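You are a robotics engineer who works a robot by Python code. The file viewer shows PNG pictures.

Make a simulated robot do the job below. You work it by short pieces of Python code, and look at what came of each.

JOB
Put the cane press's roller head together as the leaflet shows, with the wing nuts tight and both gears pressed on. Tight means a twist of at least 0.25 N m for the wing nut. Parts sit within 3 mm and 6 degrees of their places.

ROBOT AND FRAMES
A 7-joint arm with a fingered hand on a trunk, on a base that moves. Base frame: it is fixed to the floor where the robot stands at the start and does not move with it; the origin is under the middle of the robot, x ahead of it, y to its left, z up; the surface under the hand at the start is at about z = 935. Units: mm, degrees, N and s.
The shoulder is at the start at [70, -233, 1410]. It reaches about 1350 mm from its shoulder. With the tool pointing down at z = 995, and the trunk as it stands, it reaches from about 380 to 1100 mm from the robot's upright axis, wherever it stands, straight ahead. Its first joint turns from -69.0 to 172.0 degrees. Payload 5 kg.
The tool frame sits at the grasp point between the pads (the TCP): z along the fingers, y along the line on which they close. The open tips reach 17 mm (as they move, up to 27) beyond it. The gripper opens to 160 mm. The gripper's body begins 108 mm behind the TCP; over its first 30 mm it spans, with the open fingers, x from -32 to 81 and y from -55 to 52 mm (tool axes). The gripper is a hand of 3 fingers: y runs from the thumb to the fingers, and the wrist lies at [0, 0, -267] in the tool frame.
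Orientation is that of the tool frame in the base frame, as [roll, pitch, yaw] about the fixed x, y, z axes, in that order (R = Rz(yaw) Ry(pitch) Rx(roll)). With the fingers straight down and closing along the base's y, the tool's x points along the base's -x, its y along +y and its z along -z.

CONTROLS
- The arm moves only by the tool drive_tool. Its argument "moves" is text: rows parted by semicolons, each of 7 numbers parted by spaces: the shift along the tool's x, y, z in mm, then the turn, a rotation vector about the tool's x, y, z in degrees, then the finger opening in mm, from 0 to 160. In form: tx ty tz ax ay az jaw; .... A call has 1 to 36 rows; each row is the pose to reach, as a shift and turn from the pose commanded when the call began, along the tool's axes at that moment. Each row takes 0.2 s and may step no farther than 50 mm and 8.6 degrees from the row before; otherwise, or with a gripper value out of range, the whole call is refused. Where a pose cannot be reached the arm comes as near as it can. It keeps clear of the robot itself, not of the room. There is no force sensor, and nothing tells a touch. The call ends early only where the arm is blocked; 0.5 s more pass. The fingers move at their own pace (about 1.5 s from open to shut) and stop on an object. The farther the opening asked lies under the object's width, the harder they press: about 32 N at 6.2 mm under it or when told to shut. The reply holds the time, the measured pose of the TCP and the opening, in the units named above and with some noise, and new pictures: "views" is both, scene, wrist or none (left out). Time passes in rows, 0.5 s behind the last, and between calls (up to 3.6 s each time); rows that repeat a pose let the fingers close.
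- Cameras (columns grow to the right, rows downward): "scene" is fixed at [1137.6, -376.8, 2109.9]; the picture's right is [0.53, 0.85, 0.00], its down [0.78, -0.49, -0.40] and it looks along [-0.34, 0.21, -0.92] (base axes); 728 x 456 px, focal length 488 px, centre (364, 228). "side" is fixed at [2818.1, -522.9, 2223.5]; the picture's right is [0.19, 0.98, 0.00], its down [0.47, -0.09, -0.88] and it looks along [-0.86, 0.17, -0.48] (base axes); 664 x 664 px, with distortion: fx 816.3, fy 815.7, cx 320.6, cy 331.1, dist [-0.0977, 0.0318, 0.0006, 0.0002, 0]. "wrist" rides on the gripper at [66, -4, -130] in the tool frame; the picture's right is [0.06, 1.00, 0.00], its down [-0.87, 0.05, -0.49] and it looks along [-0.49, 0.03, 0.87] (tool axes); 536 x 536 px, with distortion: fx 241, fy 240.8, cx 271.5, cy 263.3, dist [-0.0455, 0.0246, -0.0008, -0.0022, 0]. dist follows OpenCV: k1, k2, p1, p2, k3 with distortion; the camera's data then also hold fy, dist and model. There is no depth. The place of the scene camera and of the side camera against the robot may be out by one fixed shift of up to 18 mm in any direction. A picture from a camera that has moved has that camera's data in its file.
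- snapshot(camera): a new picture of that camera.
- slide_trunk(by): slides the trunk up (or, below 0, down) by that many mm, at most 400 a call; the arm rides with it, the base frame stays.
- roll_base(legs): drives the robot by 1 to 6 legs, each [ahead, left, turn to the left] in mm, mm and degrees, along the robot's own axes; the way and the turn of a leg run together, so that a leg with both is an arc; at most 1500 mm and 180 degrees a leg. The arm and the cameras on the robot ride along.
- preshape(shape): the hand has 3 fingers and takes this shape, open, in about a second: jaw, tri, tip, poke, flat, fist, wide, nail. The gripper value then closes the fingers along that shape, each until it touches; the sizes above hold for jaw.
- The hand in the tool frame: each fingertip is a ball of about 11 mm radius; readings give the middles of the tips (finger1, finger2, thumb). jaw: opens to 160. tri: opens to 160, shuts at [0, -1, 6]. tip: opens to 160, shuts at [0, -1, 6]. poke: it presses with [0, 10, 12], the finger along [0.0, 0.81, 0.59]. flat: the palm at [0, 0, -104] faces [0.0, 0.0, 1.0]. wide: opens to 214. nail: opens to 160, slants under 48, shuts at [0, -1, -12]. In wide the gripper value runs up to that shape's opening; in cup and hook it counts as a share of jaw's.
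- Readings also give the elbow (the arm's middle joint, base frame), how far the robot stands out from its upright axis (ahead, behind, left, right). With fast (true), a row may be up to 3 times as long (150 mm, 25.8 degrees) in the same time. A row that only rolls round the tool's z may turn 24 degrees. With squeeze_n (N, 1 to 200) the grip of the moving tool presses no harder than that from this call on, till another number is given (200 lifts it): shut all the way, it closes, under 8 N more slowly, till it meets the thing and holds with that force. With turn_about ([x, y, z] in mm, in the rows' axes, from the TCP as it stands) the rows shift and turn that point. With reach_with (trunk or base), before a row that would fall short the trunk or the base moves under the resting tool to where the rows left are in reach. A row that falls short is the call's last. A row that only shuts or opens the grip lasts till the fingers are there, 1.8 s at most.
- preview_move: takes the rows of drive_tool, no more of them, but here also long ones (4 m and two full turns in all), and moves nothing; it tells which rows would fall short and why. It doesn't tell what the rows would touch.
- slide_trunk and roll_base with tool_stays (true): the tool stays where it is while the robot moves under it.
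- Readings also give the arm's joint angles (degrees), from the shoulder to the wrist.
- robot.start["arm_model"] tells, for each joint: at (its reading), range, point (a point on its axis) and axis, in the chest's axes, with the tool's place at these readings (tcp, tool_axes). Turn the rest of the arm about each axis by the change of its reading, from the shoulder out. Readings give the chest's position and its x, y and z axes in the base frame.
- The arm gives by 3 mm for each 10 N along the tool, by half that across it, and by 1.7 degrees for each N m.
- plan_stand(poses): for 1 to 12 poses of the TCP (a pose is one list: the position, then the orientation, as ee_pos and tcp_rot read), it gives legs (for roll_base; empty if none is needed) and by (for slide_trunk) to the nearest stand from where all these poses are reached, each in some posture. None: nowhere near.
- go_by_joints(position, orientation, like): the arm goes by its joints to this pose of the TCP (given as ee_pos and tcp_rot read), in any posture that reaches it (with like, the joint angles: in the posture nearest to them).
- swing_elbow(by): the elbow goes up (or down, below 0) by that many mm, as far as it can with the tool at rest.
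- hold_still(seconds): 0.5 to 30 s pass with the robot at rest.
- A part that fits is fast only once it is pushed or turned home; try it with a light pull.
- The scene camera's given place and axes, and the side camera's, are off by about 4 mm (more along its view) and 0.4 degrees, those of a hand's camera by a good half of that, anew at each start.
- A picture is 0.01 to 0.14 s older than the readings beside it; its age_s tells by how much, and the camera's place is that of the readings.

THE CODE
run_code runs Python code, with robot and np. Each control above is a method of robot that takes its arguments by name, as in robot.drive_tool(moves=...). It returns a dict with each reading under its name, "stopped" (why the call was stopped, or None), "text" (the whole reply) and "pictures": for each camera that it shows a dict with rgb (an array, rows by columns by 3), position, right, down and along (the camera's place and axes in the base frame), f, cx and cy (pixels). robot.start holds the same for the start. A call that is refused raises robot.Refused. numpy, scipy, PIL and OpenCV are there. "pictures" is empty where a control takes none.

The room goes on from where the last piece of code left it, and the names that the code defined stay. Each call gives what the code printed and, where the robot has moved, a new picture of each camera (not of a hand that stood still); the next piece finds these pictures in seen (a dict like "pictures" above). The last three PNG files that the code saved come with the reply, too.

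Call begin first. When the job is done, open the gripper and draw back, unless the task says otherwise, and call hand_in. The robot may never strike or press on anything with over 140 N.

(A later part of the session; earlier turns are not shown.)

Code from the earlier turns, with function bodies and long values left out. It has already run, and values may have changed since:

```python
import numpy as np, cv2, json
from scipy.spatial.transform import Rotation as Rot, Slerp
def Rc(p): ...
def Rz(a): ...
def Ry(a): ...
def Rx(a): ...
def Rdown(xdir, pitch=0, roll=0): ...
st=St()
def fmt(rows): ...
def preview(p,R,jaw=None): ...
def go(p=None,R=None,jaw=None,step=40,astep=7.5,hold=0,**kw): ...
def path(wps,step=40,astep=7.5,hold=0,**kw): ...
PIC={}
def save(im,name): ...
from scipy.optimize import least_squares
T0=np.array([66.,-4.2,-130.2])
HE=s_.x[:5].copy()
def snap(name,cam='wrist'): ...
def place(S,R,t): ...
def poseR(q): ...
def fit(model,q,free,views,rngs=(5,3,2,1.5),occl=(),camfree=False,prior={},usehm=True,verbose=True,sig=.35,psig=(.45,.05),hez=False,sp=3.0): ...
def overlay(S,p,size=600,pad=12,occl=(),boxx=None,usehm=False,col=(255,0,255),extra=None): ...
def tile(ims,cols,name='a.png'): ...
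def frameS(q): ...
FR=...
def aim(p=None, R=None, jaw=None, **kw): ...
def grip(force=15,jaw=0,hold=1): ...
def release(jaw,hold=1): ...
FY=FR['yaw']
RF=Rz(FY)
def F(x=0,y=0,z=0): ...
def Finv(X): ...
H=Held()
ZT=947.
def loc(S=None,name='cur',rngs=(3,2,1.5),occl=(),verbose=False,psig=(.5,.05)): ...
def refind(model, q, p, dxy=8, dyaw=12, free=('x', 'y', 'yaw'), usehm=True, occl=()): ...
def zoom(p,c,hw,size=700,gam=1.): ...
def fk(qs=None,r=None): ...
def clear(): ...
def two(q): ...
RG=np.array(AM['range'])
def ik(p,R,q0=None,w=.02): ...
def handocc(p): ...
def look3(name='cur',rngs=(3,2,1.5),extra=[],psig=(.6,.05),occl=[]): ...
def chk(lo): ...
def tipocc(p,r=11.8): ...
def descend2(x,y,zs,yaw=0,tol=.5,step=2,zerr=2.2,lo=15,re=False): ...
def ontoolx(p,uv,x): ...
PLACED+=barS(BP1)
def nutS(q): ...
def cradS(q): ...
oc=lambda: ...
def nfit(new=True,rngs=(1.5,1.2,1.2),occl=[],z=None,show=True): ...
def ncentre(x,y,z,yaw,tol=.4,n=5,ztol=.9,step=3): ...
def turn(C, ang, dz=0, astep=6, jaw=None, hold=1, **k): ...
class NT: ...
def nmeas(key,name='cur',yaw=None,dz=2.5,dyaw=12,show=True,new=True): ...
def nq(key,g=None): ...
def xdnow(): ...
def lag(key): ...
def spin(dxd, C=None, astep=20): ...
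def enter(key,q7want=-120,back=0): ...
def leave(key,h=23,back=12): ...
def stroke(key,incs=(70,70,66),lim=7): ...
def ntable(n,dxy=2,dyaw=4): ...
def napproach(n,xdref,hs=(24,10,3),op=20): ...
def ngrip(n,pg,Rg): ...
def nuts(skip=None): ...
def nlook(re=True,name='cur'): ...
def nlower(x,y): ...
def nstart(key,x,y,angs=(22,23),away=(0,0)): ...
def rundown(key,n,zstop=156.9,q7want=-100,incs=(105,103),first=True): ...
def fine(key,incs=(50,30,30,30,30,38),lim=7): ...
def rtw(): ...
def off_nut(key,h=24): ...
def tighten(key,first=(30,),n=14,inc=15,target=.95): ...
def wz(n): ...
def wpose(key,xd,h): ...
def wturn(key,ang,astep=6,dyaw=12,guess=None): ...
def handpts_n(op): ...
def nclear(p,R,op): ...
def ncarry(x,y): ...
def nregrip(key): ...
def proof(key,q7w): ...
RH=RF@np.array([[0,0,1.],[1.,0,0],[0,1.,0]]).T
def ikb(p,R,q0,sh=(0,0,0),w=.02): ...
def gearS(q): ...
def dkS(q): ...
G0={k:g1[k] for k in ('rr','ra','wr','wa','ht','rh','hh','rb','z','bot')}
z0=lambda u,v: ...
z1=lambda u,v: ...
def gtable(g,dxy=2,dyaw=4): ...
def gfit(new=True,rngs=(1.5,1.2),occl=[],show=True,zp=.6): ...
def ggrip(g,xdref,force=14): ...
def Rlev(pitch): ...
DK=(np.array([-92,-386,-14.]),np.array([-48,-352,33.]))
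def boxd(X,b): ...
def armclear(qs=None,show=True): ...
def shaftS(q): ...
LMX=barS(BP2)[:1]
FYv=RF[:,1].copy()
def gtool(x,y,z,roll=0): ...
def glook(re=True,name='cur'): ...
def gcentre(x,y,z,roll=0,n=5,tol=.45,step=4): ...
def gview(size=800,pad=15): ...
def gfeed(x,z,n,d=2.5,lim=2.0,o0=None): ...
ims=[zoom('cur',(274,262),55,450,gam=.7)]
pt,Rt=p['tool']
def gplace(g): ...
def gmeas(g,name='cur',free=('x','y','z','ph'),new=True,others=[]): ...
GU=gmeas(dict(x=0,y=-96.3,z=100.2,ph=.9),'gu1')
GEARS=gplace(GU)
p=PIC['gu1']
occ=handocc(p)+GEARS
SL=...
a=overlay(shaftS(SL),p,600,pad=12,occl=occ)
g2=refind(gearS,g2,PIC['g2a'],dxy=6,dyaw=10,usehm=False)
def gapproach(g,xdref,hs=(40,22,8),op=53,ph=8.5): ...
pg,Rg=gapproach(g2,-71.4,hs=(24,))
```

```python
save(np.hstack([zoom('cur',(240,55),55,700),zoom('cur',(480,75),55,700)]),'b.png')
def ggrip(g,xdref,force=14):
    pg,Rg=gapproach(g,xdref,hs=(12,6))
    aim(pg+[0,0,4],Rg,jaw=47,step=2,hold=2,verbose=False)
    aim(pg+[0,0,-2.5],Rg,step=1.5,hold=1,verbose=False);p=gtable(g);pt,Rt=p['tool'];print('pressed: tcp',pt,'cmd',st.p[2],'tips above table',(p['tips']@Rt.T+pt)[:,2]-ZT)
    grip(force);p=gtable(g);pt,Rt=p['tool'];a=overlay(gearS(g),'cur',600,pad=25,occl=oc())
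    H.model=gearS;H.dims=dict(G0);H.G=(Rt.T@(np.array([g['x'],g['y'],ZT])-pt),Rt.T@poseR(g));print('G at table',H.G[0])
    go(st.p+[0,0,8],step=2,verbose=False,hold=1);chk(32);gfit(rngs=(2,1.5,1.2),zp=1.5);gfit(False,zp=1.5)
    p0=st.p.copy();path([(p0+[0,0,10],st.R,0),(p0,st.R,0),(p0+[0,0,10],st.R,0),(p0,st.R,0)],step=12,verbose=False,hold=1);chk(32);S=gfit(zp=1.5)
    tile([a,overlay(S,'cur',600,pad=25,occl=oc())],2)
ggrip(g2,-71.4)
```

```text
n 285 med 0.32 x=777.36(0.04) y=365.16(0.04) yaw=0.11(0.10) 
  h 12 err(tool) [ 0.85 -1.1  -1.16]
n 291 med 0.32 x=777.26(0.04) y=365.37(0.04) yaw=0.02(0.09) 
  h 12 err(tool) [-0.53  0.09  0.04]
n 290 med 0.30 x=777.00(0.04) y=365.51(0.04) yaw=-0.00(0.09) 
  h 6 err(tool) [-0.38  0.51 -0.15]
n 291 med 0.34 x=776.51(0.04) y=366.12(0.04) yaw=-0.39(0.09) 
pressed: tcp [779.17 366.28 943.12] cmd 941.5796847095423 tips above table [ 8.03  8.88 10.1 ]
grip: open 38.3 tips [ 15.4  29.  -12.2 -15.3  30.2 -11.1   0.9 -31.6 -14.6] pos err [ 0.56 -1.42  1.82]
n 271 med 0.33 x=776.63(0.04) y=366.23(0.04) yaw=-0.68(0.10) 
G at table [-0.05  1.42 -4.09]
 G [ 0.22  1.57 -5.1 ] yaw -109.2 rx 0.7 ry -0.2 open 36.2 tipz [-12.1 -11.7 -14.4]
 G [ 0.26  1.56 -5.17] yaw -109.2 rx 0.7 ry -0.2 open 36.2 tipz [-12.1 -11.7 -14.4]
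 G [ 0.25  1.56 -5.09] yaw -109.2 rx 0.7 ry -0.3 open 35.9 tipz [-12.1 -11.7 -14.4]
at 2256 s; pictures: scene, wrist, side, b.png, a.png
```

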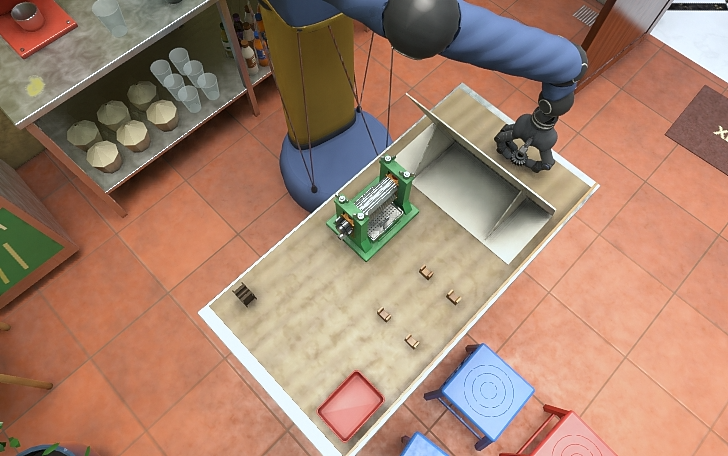

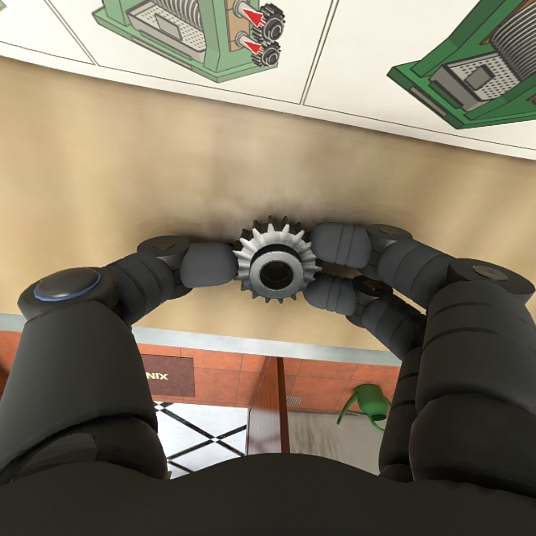

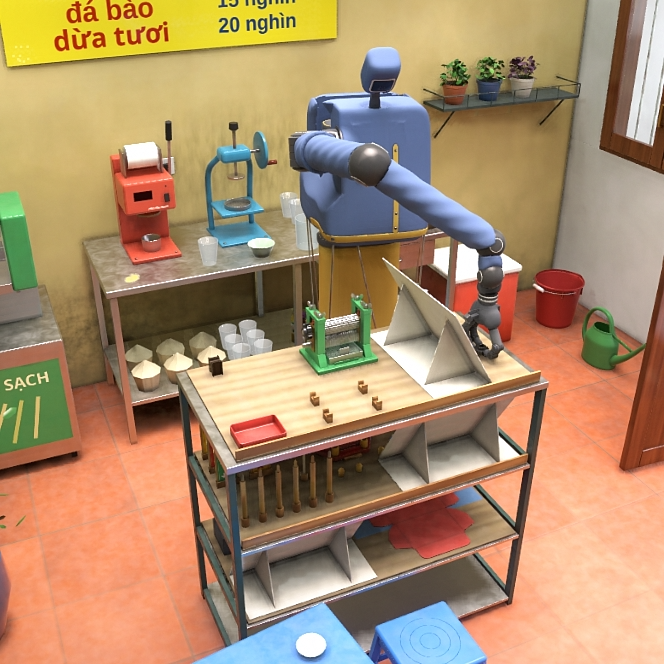

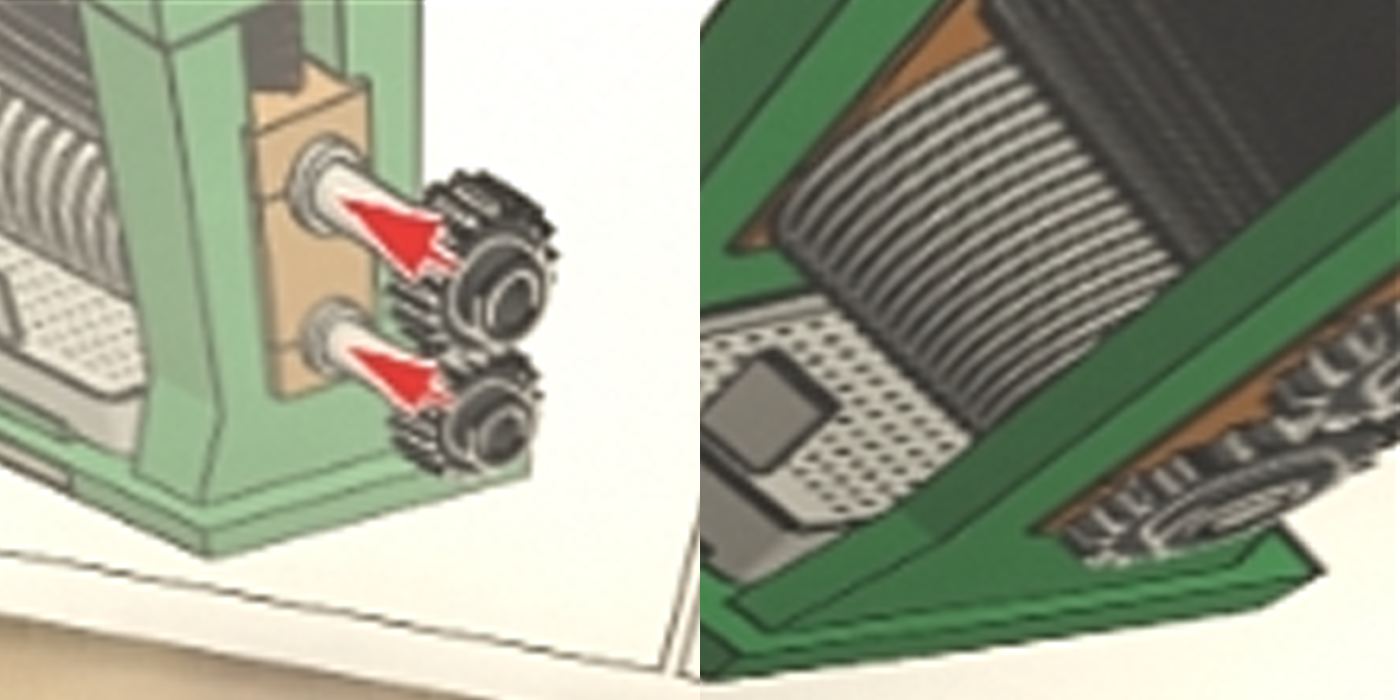

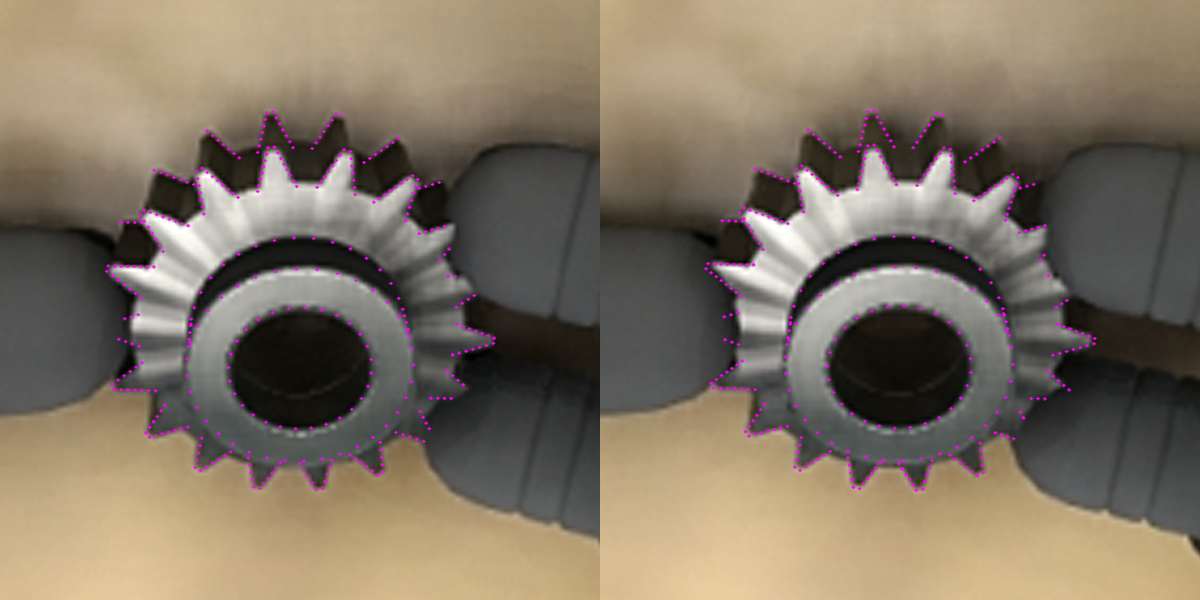

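```python
R0=st.R
way=[(np.array([778,360,1010.]),R0,0),(np.array([785,315,1140.]),R0,0),(np.array([800,265,1285.]),R0,0),(np.array([840,120,1290.]),R0,0),(np.array([870,-20,1240.]),R0,0),(F(135,-150,170),R0,0),(F(110,-235,70),R0,0)]
print([nclear(p,R,36)[0] for p,R,_ in way]);t=robot.preview_move(moves=fmt(way))['text'];print(t);assert 'every row' in t
path(way[:1],step=12,verbose=False);chk(32)
path(way[1:],step=26,verbose=False);chk(32)
turn(st.p.copy(),(xdnow()-(FY+90))%360,astep=8);chk(32);print(st.last['joint angles'],xdnow())
way=[(F(80,-215,100),Rlev(30),0),(F(40,-195,125),Rlev(60),0),(F(0,-175,125),Rlev(90),0)]
path(way[:2],step=15,astep=5,verbose=False);chk(32)
path(way[2:],step=15,astep=4,verbose=False,hold=1);chk(32);armclear();glook()
aim(*gtool(-.3,-152,78),step=10,hold=1,verbose=False);armclear();glook()
tile([zoom(snap('tmp') and robot.snapshot(camera='side')['pictures']['side'],(250,355),75,900)],1)
```

```text
[64.5, 88.8, 118.1, 78.9, 156.6, 295.3, 377.7]
every row is in reach
fingertips at the last pose, as now bent (base frame): [[849.0, -304.0, 1044.0], [840.0, -275.0, 1043.0], [900.0, -271.0, 1044.0]]
[101.8, 52.6, -113.1, 90.7, -74.8, 6.2, 114.9] 102.64225811574708
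clearance (dark block, table) {'fore': (154, 189), 'link': (79, 104), 'neck': (65, 104)} P4 [   1. -436.  223.] elbow [-379. -386.  408.] q [  82.   61. -110.   72.  -69.   94.   85.]
 gear [-146.45 -295.27  172.96] tilt [ 69.41 -19.83] phase 8.4 | G [ 0.25  1.56 -5.09] off [-151.39 -121.33   49.69] vis-read [ 0. -0.  0.] open 35.4
!! time_s: 2282.3
ee_pos: [831.2, -150.9, 1032.9]
tcp_rot: [133.7, -83.8, 125.3]
opening: 35.4
shape: nail
fingertips: [[14.7, 29.3, -11.6], [-14.0, 29.0, -10.9], [0.5, -28.1, -13.9]]
joint angles: [27.7, 57.0, -31.8, 85.8, -50.5, 50.0, 117.5]
elbow: [304.7, -515.5, 1155.3]
joints allow a turn about the tool's z of: [70.0, -350.0]
trunk travel left (down, up): [-818.0, 122.0]
robot x, y, heading: [62.4, 178.3, 0.0]
stands out: [850.0, 280.0, 280.0, 793.0]
chest position: [65.8, 171.6, 1427.4]
chest axes: [[1.0, -0.0038, -0.0038], [0.0038, 1.0, 0.0064], [0.0038, -0.0064, 1.0]]
stopped in row 19: the arm was blocked; the commanded pose is now the measured one
t 2282.3 pos [ 831.2 -150.9 1032.9] err [-34.13 -85.43  43.82] rerr [-0.73  7.76 18.49] open 35.4 q [ 27.7  57.  -31.8  85.8 -50.5  50.  117.5] stop stopped in row 19: the arm was blocked; the commanded pose is now the measured one
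clearance (dark block, table) {'fore': (81, 128), 'link': (34, 72), 'neck': (34, 68)} P4 [ -73. -378.  162.] elbow [-496. -346.  193.] q [ 28.  57. -32.  86. -50.  50. 118.]
 gear [ -84.62 -147.69  116.75] tilt [ 56.57 -14.86] phase 6.4 | G [ 0.25  1.56 -5.09] off [-187.2   -45.08   46.22] vis-read [-0. -0.  0.] open 35.4
at 2282 s; pictures: scene, wrist, side, a.png
```

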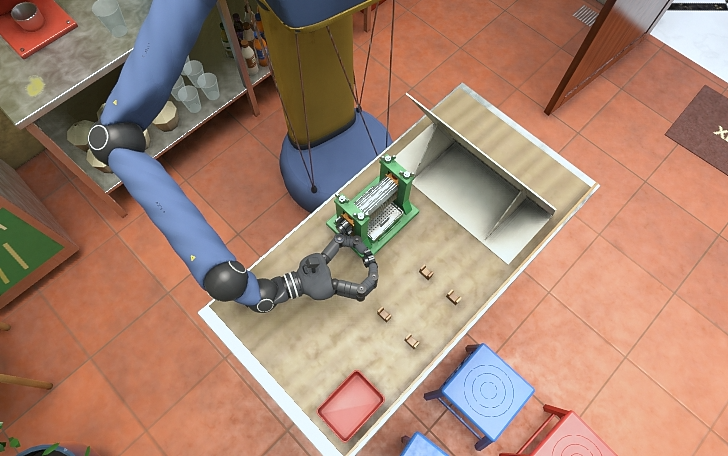

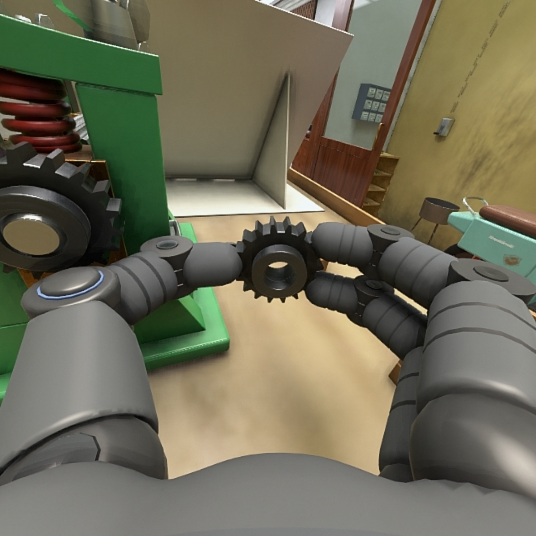

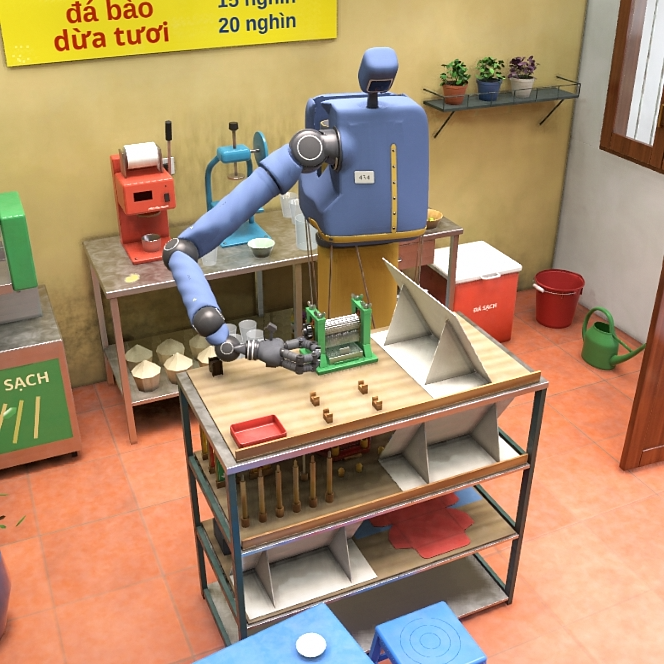

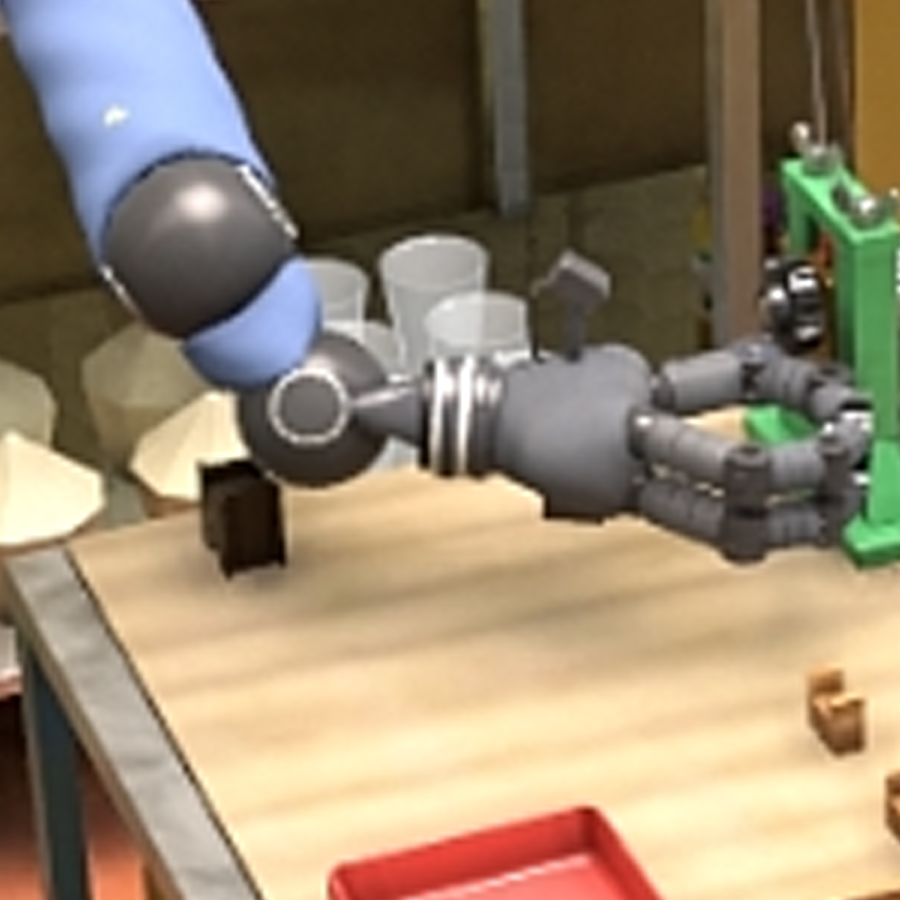

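```python
w=seen['wrist'];print({k:w[k] for k in w if k!='rgb'})
print(st.p,st.R,st.off,Rot.from_matrix(st.roff).as_rotvec(degrees=True),st.last['ee_pos'],st.last['tcp_rot'])
P,T=fk();print('fk',P[7],T)
print('cur',PIC['cur']['tool'],{k:PIC['cur'][k] for k in PIC['cur'] if k not in('rgb','hm','tool')})
```

```text
{'position': array([ 795.9, -273. , 1107.8]), 'right': array([ 0.97, -0.18,  0.14]), 'down': array([ 0.01, -0.57, -0.82]), 'along': array([ 0.23,  0.8 , -0.55]), 'f': 241.0, 'cx': 271.5, 'cy': 263.3, 'fy': 240.8, 'dist': array([-0.05,  0.02, -0.  , -0.  ,  0.  ]), 'model': 'radial', 'age_s': 0.025}
[ 831.2 -150.9 1032.9] [[-0.06  0.98  0.19]
 [ 0.09 -0.19  0.98]
 [ 0.99  0.08 -0.07]] [-172.79  -84.96   46.22] [ 6.49 18.5  62.49] [831.2, -150.9, 1032.9] [133.7, -83.8, 125.3]
fk [ 826.19 -149.73 1038.34] [[-0.07  0.98  0.2 ]
 [ 0.09 -0.19  0.98]
 [ 0.99  0.08 -0.07]]
cur (array([ 658.41, -235.86, 1079.12]), array([[ 0.31,  0.26, -0.92],
       [ 0.1 ,  0.95,  0.3 ],
       [ 0.95, -0.19,  0.26]])) {'position': array([ 794.08, -271.83, 1107.09]), 'right': array([-0.15, -0.86,  0.48]), 'down': array([-0.4 , -0.39, -0.83]), 'along': array([ 0.9 , -0.32, -0.29]), 'f': 241.0, 'cx': 271.5, 'cy': 263.3, 'fy': 240.8, 'dist': array([-0.05,  0.02, -0.  , -0.  ,  0.  ]), 'model': 'radial', 'age_s': 0.025, 'ee': (array([ 831.2, -150.9, 1032.9]), array([[-0.06,  0.98,  0.19],
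       [ 0.09, -0.19,  0.98],
       [ 0.99,  0.08, -0.07]])), 'cmd': (array([ 831.2, -150.9, 1032.9]), array([[-0.06,  0.98,  0.19],
       [ 0.09, -0.19,  0.98],
       [ 0.99,  0.08, -0.07]])), 'open': 35.4, 'tips': array([[ 14.7,  29.3, -11.6],
       [-14. ,  29. , -10.9],
       [  0.5, -28.1, -13.9]]), 'raw': (array([ 795.9, -273. , 1107.8]), array([[ 0.97,  0.01,  0.23],
       [-0.18, -0.57,  0.8 ],
       [ 0.14, -0.82, -0.55]]))}
at 2282 s; pictures: none, as the robot has not moved
```

```python
Rhe=Rot.from_rotvec(np.radians(HE[2:5])).as_matrix()
R0=PIC['n2b']['tool'][1].T@Rc(PIC['n2b'])@Rhe.T;print(R0,np.abs(R0-PIC['gu1']['tool'][1].T@Rc(PIC['gu1'])@Rhe.T).max())
st.off=np.zeros(3);st.roff=np.eye(3);st.fail=False
def setoff(p,gain=.5):
    pt,Rt=p['tool'];off=pt-st.p;d=Rot.from_matrix(Rt@st.R.T@st.roff.T).as_rotvec()
    if np.abs(off).max()>16 or np.degrees(np.linalg.norm(d))>4: raise Exception('implausible pose from picture: %s %s'%(off,np.degrees(d)))
    st.off=off;st.roff=Rot.from_rotvec(d*gain).as_matrix()@st.roff
p=loc(None,'hit');pt,Rt=p['tool'];print('tool in frame',Finv(pt),RF.T@Rt,'off',st.off@RF)
Hh=handpts_n(35.4);X=np.array([Finv(x) for x in Hh[:,:3]@Rt.T+pt]);print(np.c_[X,Hh[:,3]][8:12].round())
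S=gfit(False,zp=1.5)
q=fit(frameS,FR,['x','y','yaw'],[p],rngs=(4,2,1.5),occl=PLACED+handocc(p)+GEARS,usehm=False,sp=3)
tile([overlay(frameS(FR)+S+GEARS+LMX,'hit',900,occl=PLACED+handocc(p),boxx=(200,220,200)),zoom(seen['scene'],(360,240),55,900)],2)
```

```text
[[ 0.06 -0.87 -0.49]
 [ 1.    0.05  0.03]
 [ 0.   -0.49  0.87]] 3.3306690738754696e-16
tool in frame [  96.55 -101.96   71.84] [[-0.04  0.91  0.4 ]
 [ 0.1  -0.4   0.91]
 [ 0.99  0.08 -0.07]] off [-1.01 -0.51 -0.1 ]
[[  65. -101.   70.   11.]
 [  32.  -94.   68.   14.]
 [   5. -129.   71.   19.]
 [  16. -186.   77.   22.]]
 G [ 0.4   2.42 -5.51] yaw -109.2 rx 0.1 ry -1.4 open 35.4 tipz [-11.6 -10.9 -13.9]
n 214 med 0.34 x=713.77(0.07) y=-75.02(0.10) yaw=12.51(0.05)
at 2282 s; pictures: a.png
```

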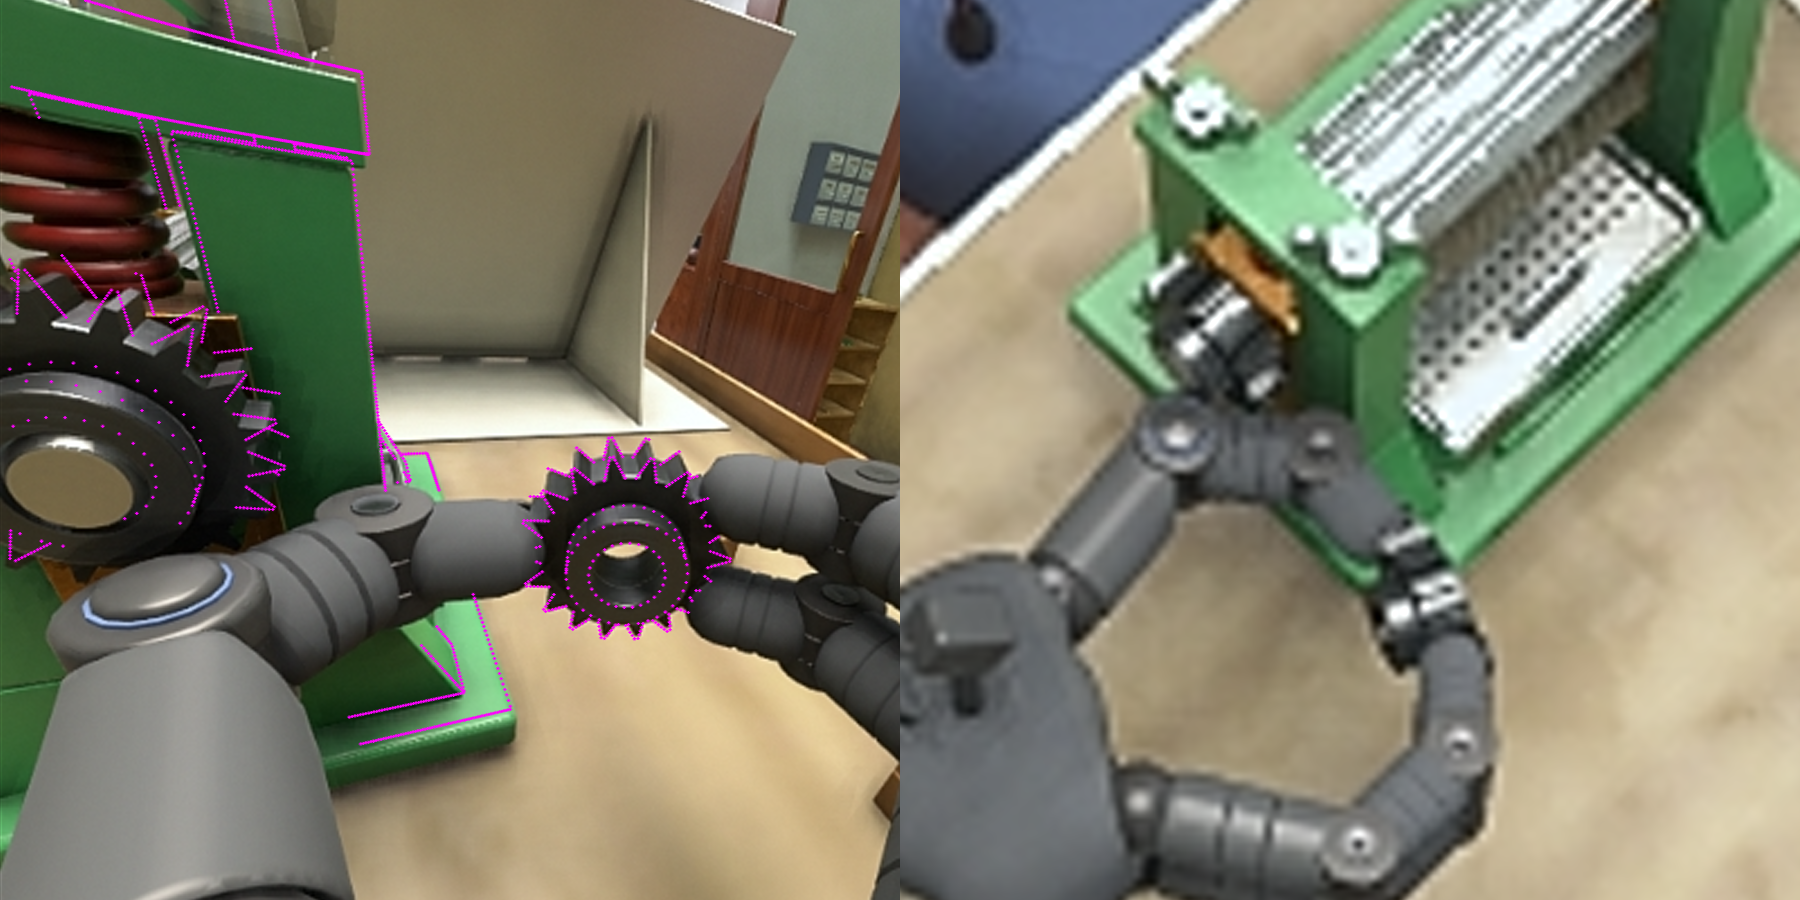

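```python
import inspect
r=robot.hold_still(seconds=0.5)
print(r['text'])
print('cmd p',Finv(st.p),'\n',RF.T@st.R)
print('meas',Finv(np.array(r['ee_pos'])))
```

```text
time_s: 2282.8
ee_pos: [829.9, -151.4, 1031.5]
tcp_rot: [129.1, -84.0, 128.8]
opening: 35.5
shape: nail
fingertips: [[14.7, 29.3, -11.6], [-14.0, 29.0, -10.9], [-0.5, -29.3, -14.5]]
joint angles: [26.7, 56.8, -30.9, 86.0, -49.5, 49.5, 117.9]
elbow: [298.6, -516.0, 1153.2]
trunk travel left (down, up): [-818.0, 122.0]
robot x, y, heading: [64.1, 182.0, -0.7]
stands out: [851.0, 280.0, 280.0, 792.0]
chest position: [65.5, 171.7, 1427.7]
chest axes: [[1.0, -0.0047, -0.0036], [0.0048, 1.0, 0.0059], [0.0036, -0.0059, 1.0]]
cmd p [  97.57 -101.45   71.94] 
 [[-0.04  0.91  0.4 ]
 [ 0.1  -0.4   0.91]
 [ 0.99  0.08 -0.07]]
meas [  96.19 -101.65   70.54]
at 2283 s; pictures: scene, wrist, side
```

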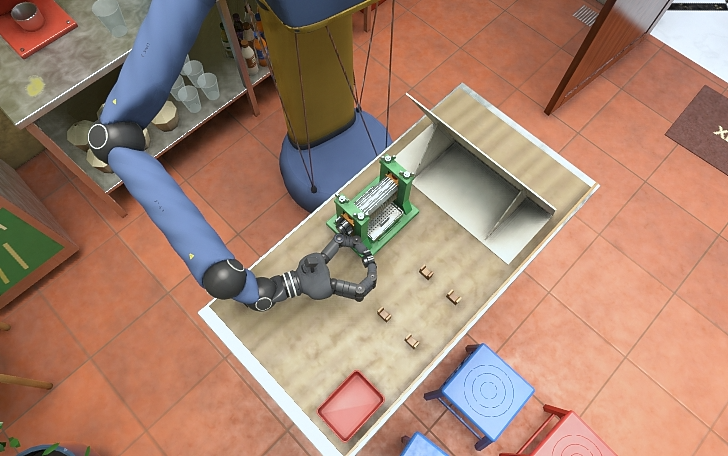

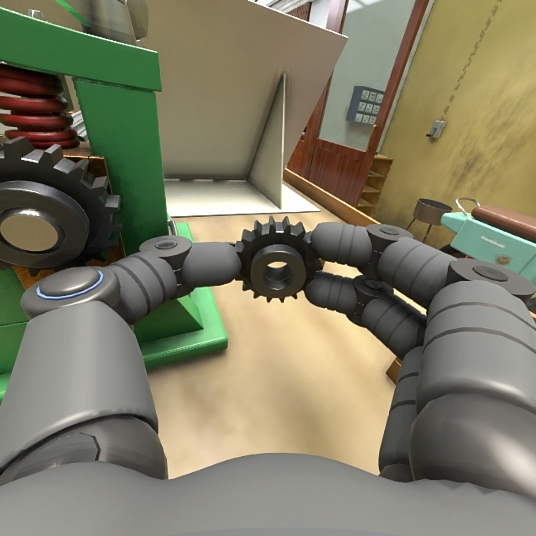

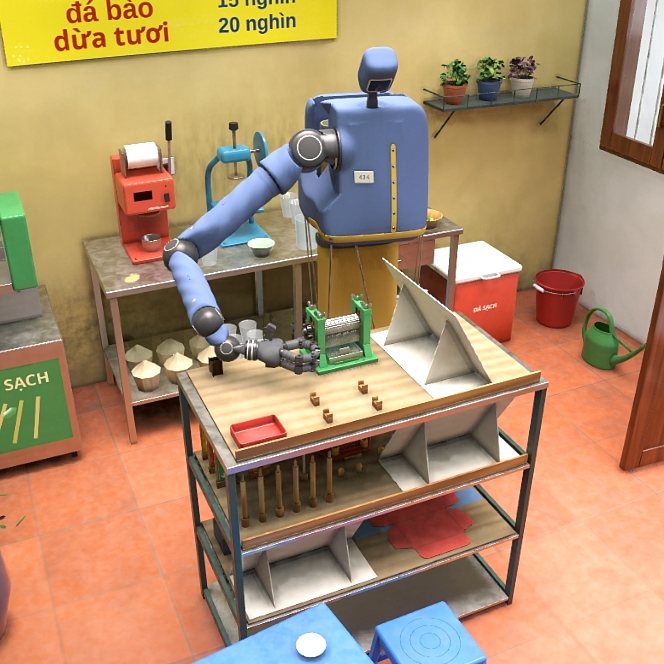

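```python
print(DK)
armclear()
go(st.p+RF@np.array([3,-25,0.]),step=5,hold=1);chk(30)
armclear()
```

```text
(array([ -92., -386.,  -14.]), array([ -48., -352.,   33.]))
clearance (dark block, table) {'fore': (81, 128), 'link': (34, 72), 'neck': (34, 68)} P4 [ -73. -378.  162.] elbow [-496. -346.  193.] q [ 28.  57. -32.  86. -50.  50. 118.]
t 2284.9 pos [ 840.1 -177.  1031.9] err [ 0.5  -2.36 -1.  ] rerr [ 0.32 -0.42 -1.37] open 35.6 q [ 28.5  57.4 -32.2  82.9 -51.   51.8 116.1] stop None
clearance (dark block, table) {'fore': (81, 127), 'link': (29, 69), 'neck': (29, 65)} P4 [ -75. -400.  161.] elbow [-496. -348.  199.] q [ 28.  57. -32.  83. -51.  52. 116.]
at 2285 s; pictures: scene, wrist, side
```

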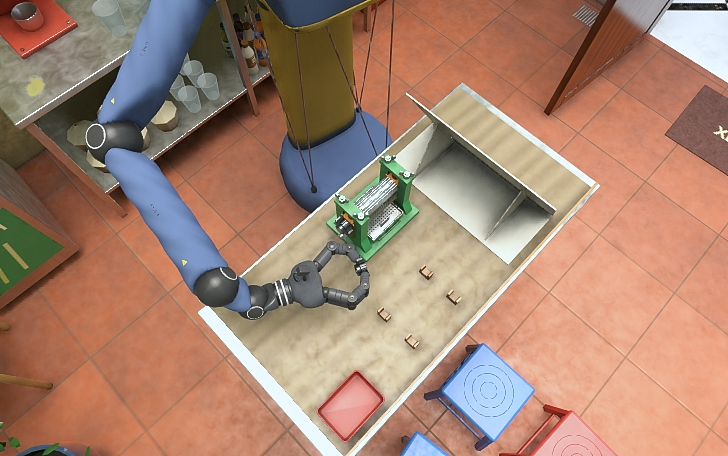

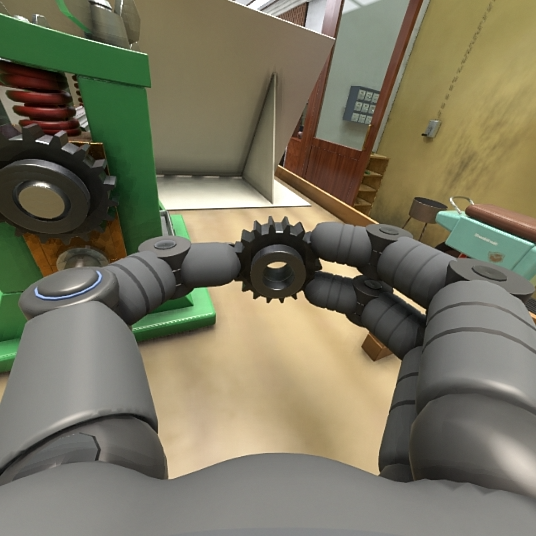

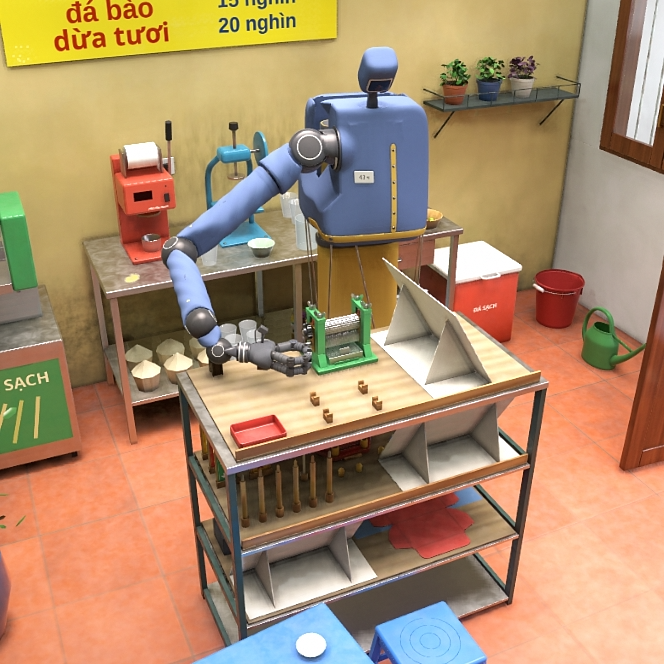

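```python
go(st.p+RF@np.array([0,-25,8.]),step=8,hold=1);chk(30)
armclear()
go(st.p+RF@np.array([0,-20,45.]),step=10,hold=1);chk(30)
armclear()
print(Finv(st.p))
```

```text
t 2286.0 pos [ 844.2 -200.3 1038.8] err [-0.87 -1.27 -2.1 ] rerr [ 0.33 -0.44 -1.37] open 35.6 q [ 30.3  58.4 -33.3  80.7 -52.7  54.  114.7] stop None
clearance (dark block, table) {'fore': (94, 137), 'link': (36, 76), 'neck': (36, 73)} P4 [ -74. -421.  171.] elbow [-493. -355.  211.] q [ 30.  58. -33.  81. -53.  54. 115.]
t 2287.6 pos [ 848.2 -221.3 1083.5] err [-1.25 -2.75 -2.4 ] rerr [ 0.24 -0.49 -1.27] open 35.6 q [ 31.8  60.2 -31.3  81.4 -54.5  54.9 116.8] stop None
clearance (dark block, table) {'fore': (142, 181), 'link': (81, 121), 'neck': (79, 118)} P4 [ -78. -440.  215.] elbow [-496. -364.  230.] q [ 32.  60. -31.  81. -54.  55. 117.]
[ 100.57 -171.45  124.94]
at 2288 s; pictures: scene, wrist, side
```

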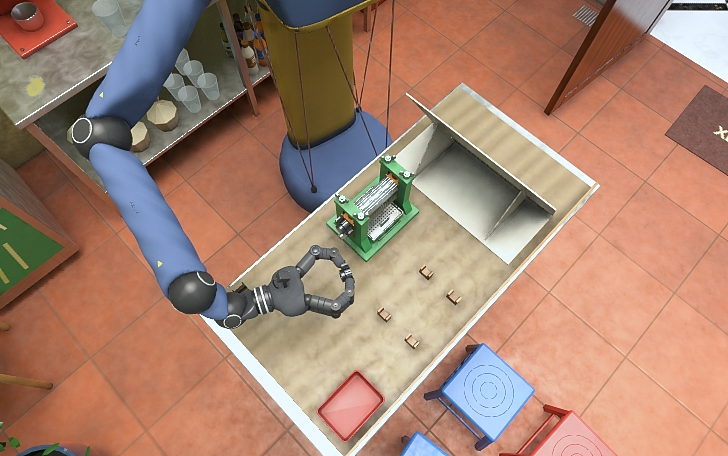

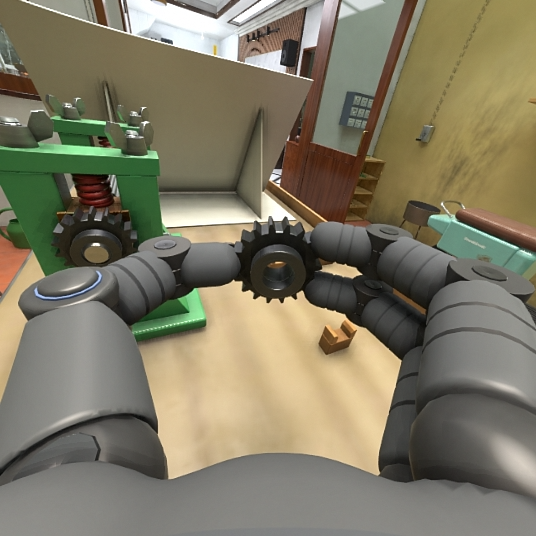

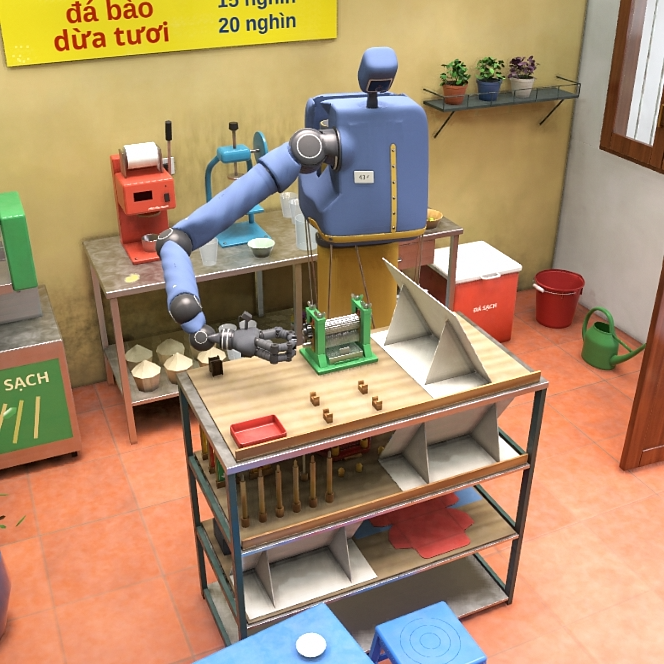

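```python
print(RF.T@RH, F(0,-175,125), st.off, st.roff, R0, T0)
print(H.G)
q,e=ik(F(0,-180,125),RH);print(q,e);armclear(q)
```

```text
[[ 0.  1. -0.]
 [ 0. -0.  1.]
 [ 1.  0.  0.]] [ 752.1  -244.02 1085.96] [-0.88 -0.72 -0.1 ] [[ 1.  0.  0.]
 [-0.  1.  0.]
 [-0. -0.  1.]] [[ 0.06 -0.87 -0.49]
 [ 1.    0.05  0.03]
 [ 0.   -0.49  0.87]] [  66.    -4.2 -130.2]
(array([ 0.4 ,  2.42, -5.51]), array([[ 0.33, -0.94, -0.01],
       [-0.94, -0.33,  0.02],
       [-0.03, -0.  , -1.  ]]))
[  78.7    64.32 -106.05   75.39  -40.46   91.58  113.02] 0.1411987492746779
clearance (dark block, table) {'fore': (140, 178), 'link': (81, 100), 'neck': (65, 100)} P4 [ -38. -444.  212.] elbow [-416. -397.  400.] q [  79.   64. -106.   75.  -40.   92.  113.]
at 2288 s; pictures: none, as the robot has not moved
```

```python
r=robot.swing_elbow(by=150);st.last=r;print(r['text']);armclear()
preview(F(20,-180,125),RH)
```

```text
time_s: 2290.4
ee_pos: [848.7, -221.4, 1083.5]
tcp_rot: [129.0, -83.8, 128.7]
opening: 35.6
shape: nail
fingertips: [[14.9, 28.0, -11.5], [-14.0, 29.0, -10.9], [-0.5, -29.3, -14.5]]
joint angles: [69.8, 70.1, -99.8, 85.4, 11.9, 61.7, 157.4]
elbow: [338.2, -568.8, 1346.6]
trunk travel left (down, up): [-818.0, 122.0]
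robot x, y, heading: [64.1, 182.0, -0.7]
stands out: [867.0, 280.0, 280.0, 835.0]
chest position: [64.2, 171.6, 1430.2]
chest axes: [[1.0, -0.0049, -0.0038], [0.0049, 1.0, 0.006], [0.0037, -0.006, 1.0]]
clearance (dark block, table) {'fore': (97, 139), 'link': (80, 121), 'neck': (78, 117)} P4 [-110. -416.  173.] elbow [-481. -407.  383.] q [  70.   70. -100.   85.   12.   62.  157.]
every row is in reach
fingertips at the last pose, as now bent (base frame): [[800.0, -252.0, 1099.0], [801.0, -250.0, 1069.0], [745.0, -265.0, 1083.0]]
at 2290 s; pictures: scene, wrist, side
```

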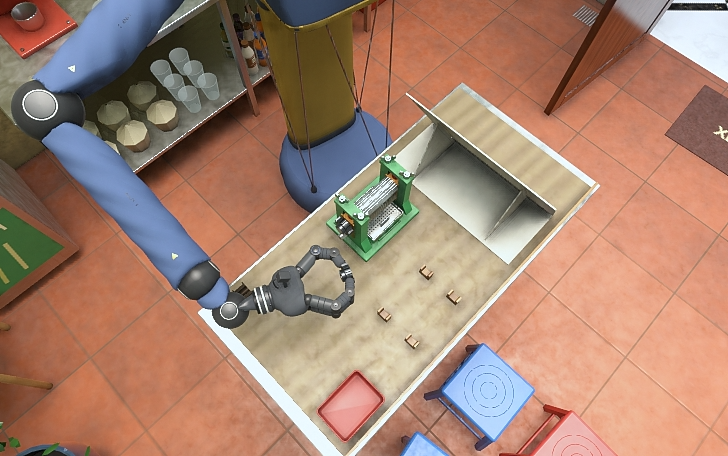

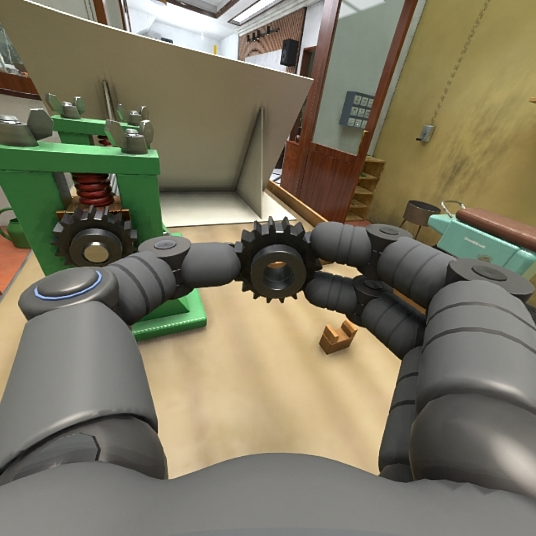

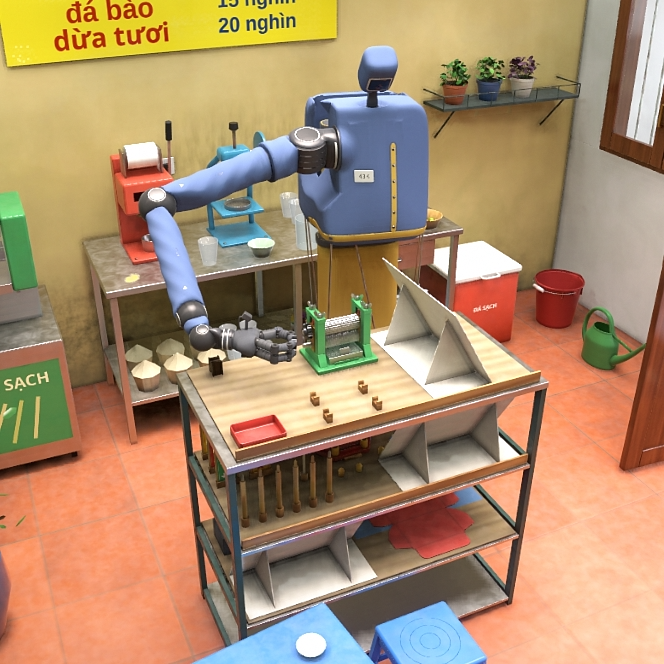

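```python
path([(F(70,-182,128),RH),(F(0,-180,125),RH)],step=15,astep=4,hold=1);chk(30)
armclear();print(RG)
```

```text
t 2293.4 pos [ 749.9 -250.9 1082. ] err [-3.29 -2.   -3.96] rerr [ 0.47 -0.18 -1.34] open 35.6 q [  74.5   68.2 -107.2   79.8    5.8   89.2  153.4] stop None
clearance (dark block, table) {'fore': (97, 132), 'link': (74, 99), 'neck': (59, 99)} P4 [-100. -444.  166.] elbow [-459. -405.  391.] q [  74.   68. -107.   80.    6.   89.  153.]
[[ -66.  170.]
 [ -23.  147.]
 [-147.  147.]
 [   2.  144.]
 [ -84.   84.]
 [-115.  115.]
 [-172.  172.]]
at 2293 s; pictures: scene, wrist, side
```

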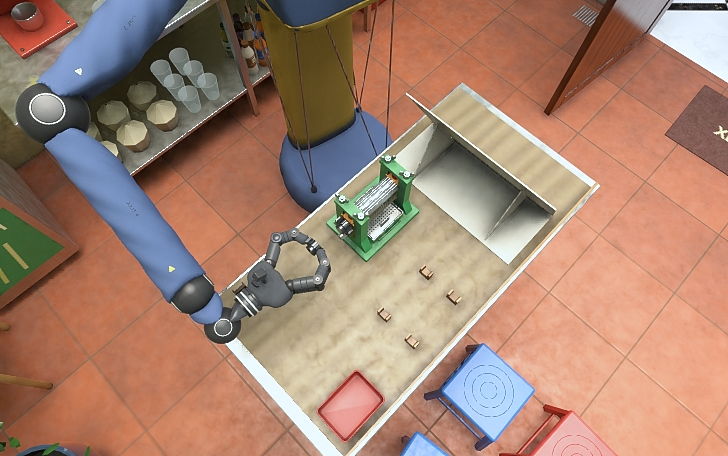

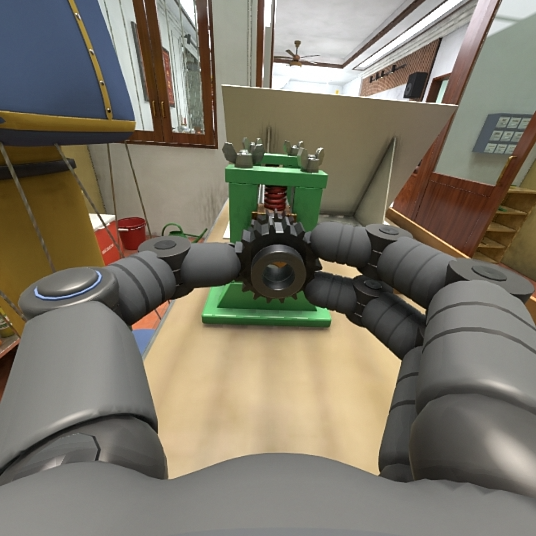

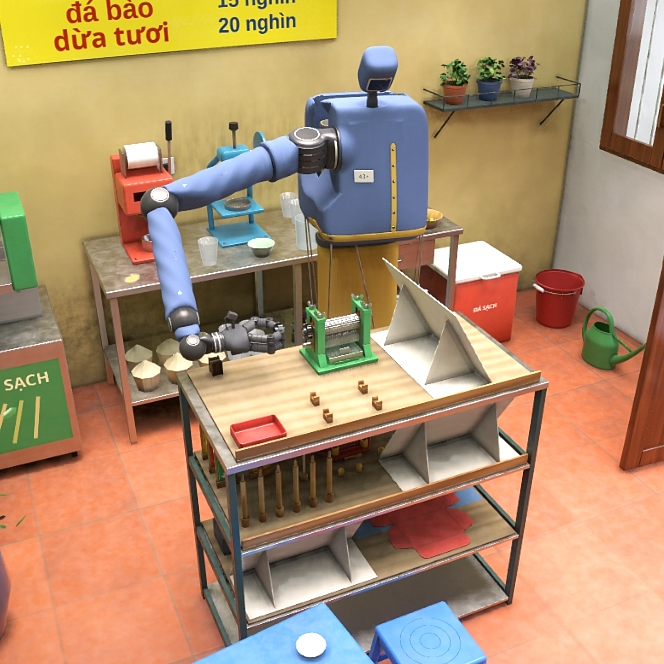

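```python
def ikq5(p,R,q5,q0):
    def f(x):
        q=np.r_[x[:4],q5,x[4:]];P,T=fk(q);return np.r_[(P[7]-p)/3,np.degrees(Rot.from_matrix(T@R.T).as_rotvec())]
    q0=np.array(q0,float);s=least_squares(f,np.r_[q0[:4],q0[5:]]);return np.r_[s.x[:4],q5,s.x[4:]],np.abs(s.fun).max()
for tgt in [F(0,-180,125),F(-2,-150,54),F(-2,-118,54),F(-2,-92,54)]:
    print(Finv(tgt))
    for q5 in (0,-30,-50,-65,-78):
        q,e=ikq5(tgt,RH,q5,[78,62,-105,74,q5,91,150+q5]);print(round(e,2),end=' ');armclear(q)
```

```text
[   0. -180.  125.]
0.0 clearance (dark block, table) {'fore': (105, 140), 'link': (81, 100), 'neck': (65, 100)} P4 [ -81. -445.  174.] elbow [-444. -402.  392.] q [  76.   67. -108.   78.    0.   91.  149.]
0.0 clearance (dark block, table) {'fore': (133, 170), 'link': (81, 100), 'neck': (65, 100)} P4 [ -51. -445.  204.] elbow [-426. -399.  400.] q [  78.   65. -106.   76.  -30.   91.  122.]
0.0 clearance (dark block, table) {'fore': (146, 183), 'link': (81, 100), 'neck': (65, 100)} P4 [ -22. -442.  217.] elbow [-400. -392.  405.] q [  80.   63. -108.   73.  -50.   93.  103.]
0.0 clearance (dark block, table) {'fore': (152, 185), 'link': (81, 100), 'neck': (65, 100)} P4 [   5. -437.  219.] elbow [-369. -382.  414.] q [  83.   59. -113.   70.  -65.   96.   87.]
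0.0 clearance (dark block, table) {'fore': (145, 167), 'link': (81, 100), 'neck': (65, 100)} P4 [  43. -412.  201.] elbow [-285. -344.  464.] q [  94.   49. -140.   67.  -78.  112.   61.]
[  -2. -150.   54.]
0.0 clearance (dark block, table) {'fore': (35, 75), 'link': (15, 29), 'neck': (12, 29)} P4 [ -78. -419.  109.] elbow [-421. -391.  360.] q [  70.   63. -108.   76.    0.   89.  144.]
0.0 clearance (dark block, table) {'fore': (61, 103), 'link': (20, 29), 'neck': (12, 29)} P4 [ -46. -418.  137.] elbow [-407. -387.  362.] q [  71.   62. -104.   74.  -30.   89.  118.]
0.0 clearance (dark block, table) {'fore': (74, 113), 'link': (20, 29), 'neck': (12, 29)} P4 [ -18. -417.  147.] elbow [-385. -379.  360.] q [  72.   60. -103.   71.  -50.   90.  100.]
0.0 clearance (dark block, table) {'fore': (82, 114), 'link': (20, 29), 'neck': (12, 29)} P4 [   7. -413.  148.] elbow [-358. -369.  362.] q [  74.   57. -106.   68.  -65.   92.   84.]
0.0 clearance (dark block, table) {'fore': (88, 106), 'link': (20, 29), 'neck': (12, 29)} P4 [  35. -403.  140.] elbow [-315. -352.  377.] q [  79.   52. -117.   64.  -78.   99.   67.]
[  -2. -118.   54.]
0.0 clearance (dark block, table) {'fore': (29, 75), 'link': (5, 29), 'neck': (12, 29)} P4 [ -78. -393.  109.] elbow [-422. -391.  360.] q [  70.   63. -108.   80.    0.   85.  144.]
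0.0 clearance (dark block, table) {'fore': (55, 102), 'link': (11, 29), 'neck': (12, 29)} P4 [ -49. -393.  136.] elbow [-416. -387.  351.] q [ 68.  63. -99.  78. -30.  85. 120.]
0.0 clearance (dark block, table) {'fore': (67, 111), 'link': (12, 29), 'neck': (12, 29)} P4 [ -23. -393.  145.] elbow [-401. -380.  341.] q [ 67.  61. -95.  75. -50.  85. 103.]
0.0 clearance (dark block, table) {'fore': (76, 114), 'link': (12, 29), 'neck': (12, 29)} P4 [  -1. -393.  148.] elbow [-385. -373.  332.] q [ 66.  59. -92.  72. -65.  85.  90.]
0.0 clearance (dark block, table) {'fore': (82, 112), 'link': (12, 29), 'neck': (12, 29)} P4 [  19. -393.  146.] elbow [-366. -364.  326.] q [ 66.  56. -91.  69. -78.  85.  77.]
[ -2. -92.  54.]
0.0 clearance (dark block, table) {'fore': (28, 75), 'link': (5, 29), 'neck': (12, 29)} P4 [ -77. -371.  109.] elbow [-421. -391.  360.] q [  70.   63. -108.   82.    0.   82.  144.]
0.0 clearance (dark block, table) {'fore': (53, 100), 'link': (11, 29), 'neck': (12, 29)} P4 [ -50. -372.  134.] elbow [-421. -387.  342.] q [ 65.  63. -96.  81. -30.  82. 121.]
0.0 clearance (dark block, table) {'fore': (65, 110), 'link': (12, 29), 'neck': (12, 29)} P4 [ -26. -374.  144.] elbow [-412. -379.  324.] q [ 62.  61. -88.  78. -50.  81. 105.]
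0.0 clearance (dark block, table) {'fore': (73, 113), 'link': (12, 29), 'neck': (12, 29)} P4 [  -7. -376.  147.] elbow [-401. -371.  308.] q [ 59.  59. -82.  76. -65.  80.  93.]
0.0 clearance (dark block, table) {'fore': (77, 111), 'link': (12, 29), 'neck': (12, 29)} P4 [   9. -379.  145.] elbow [-391. -362.  290.] q [ 57.  57. -76.  73. -78.  77.  83.]
at 2293 s; pictures: none, as the robot has not moved
```

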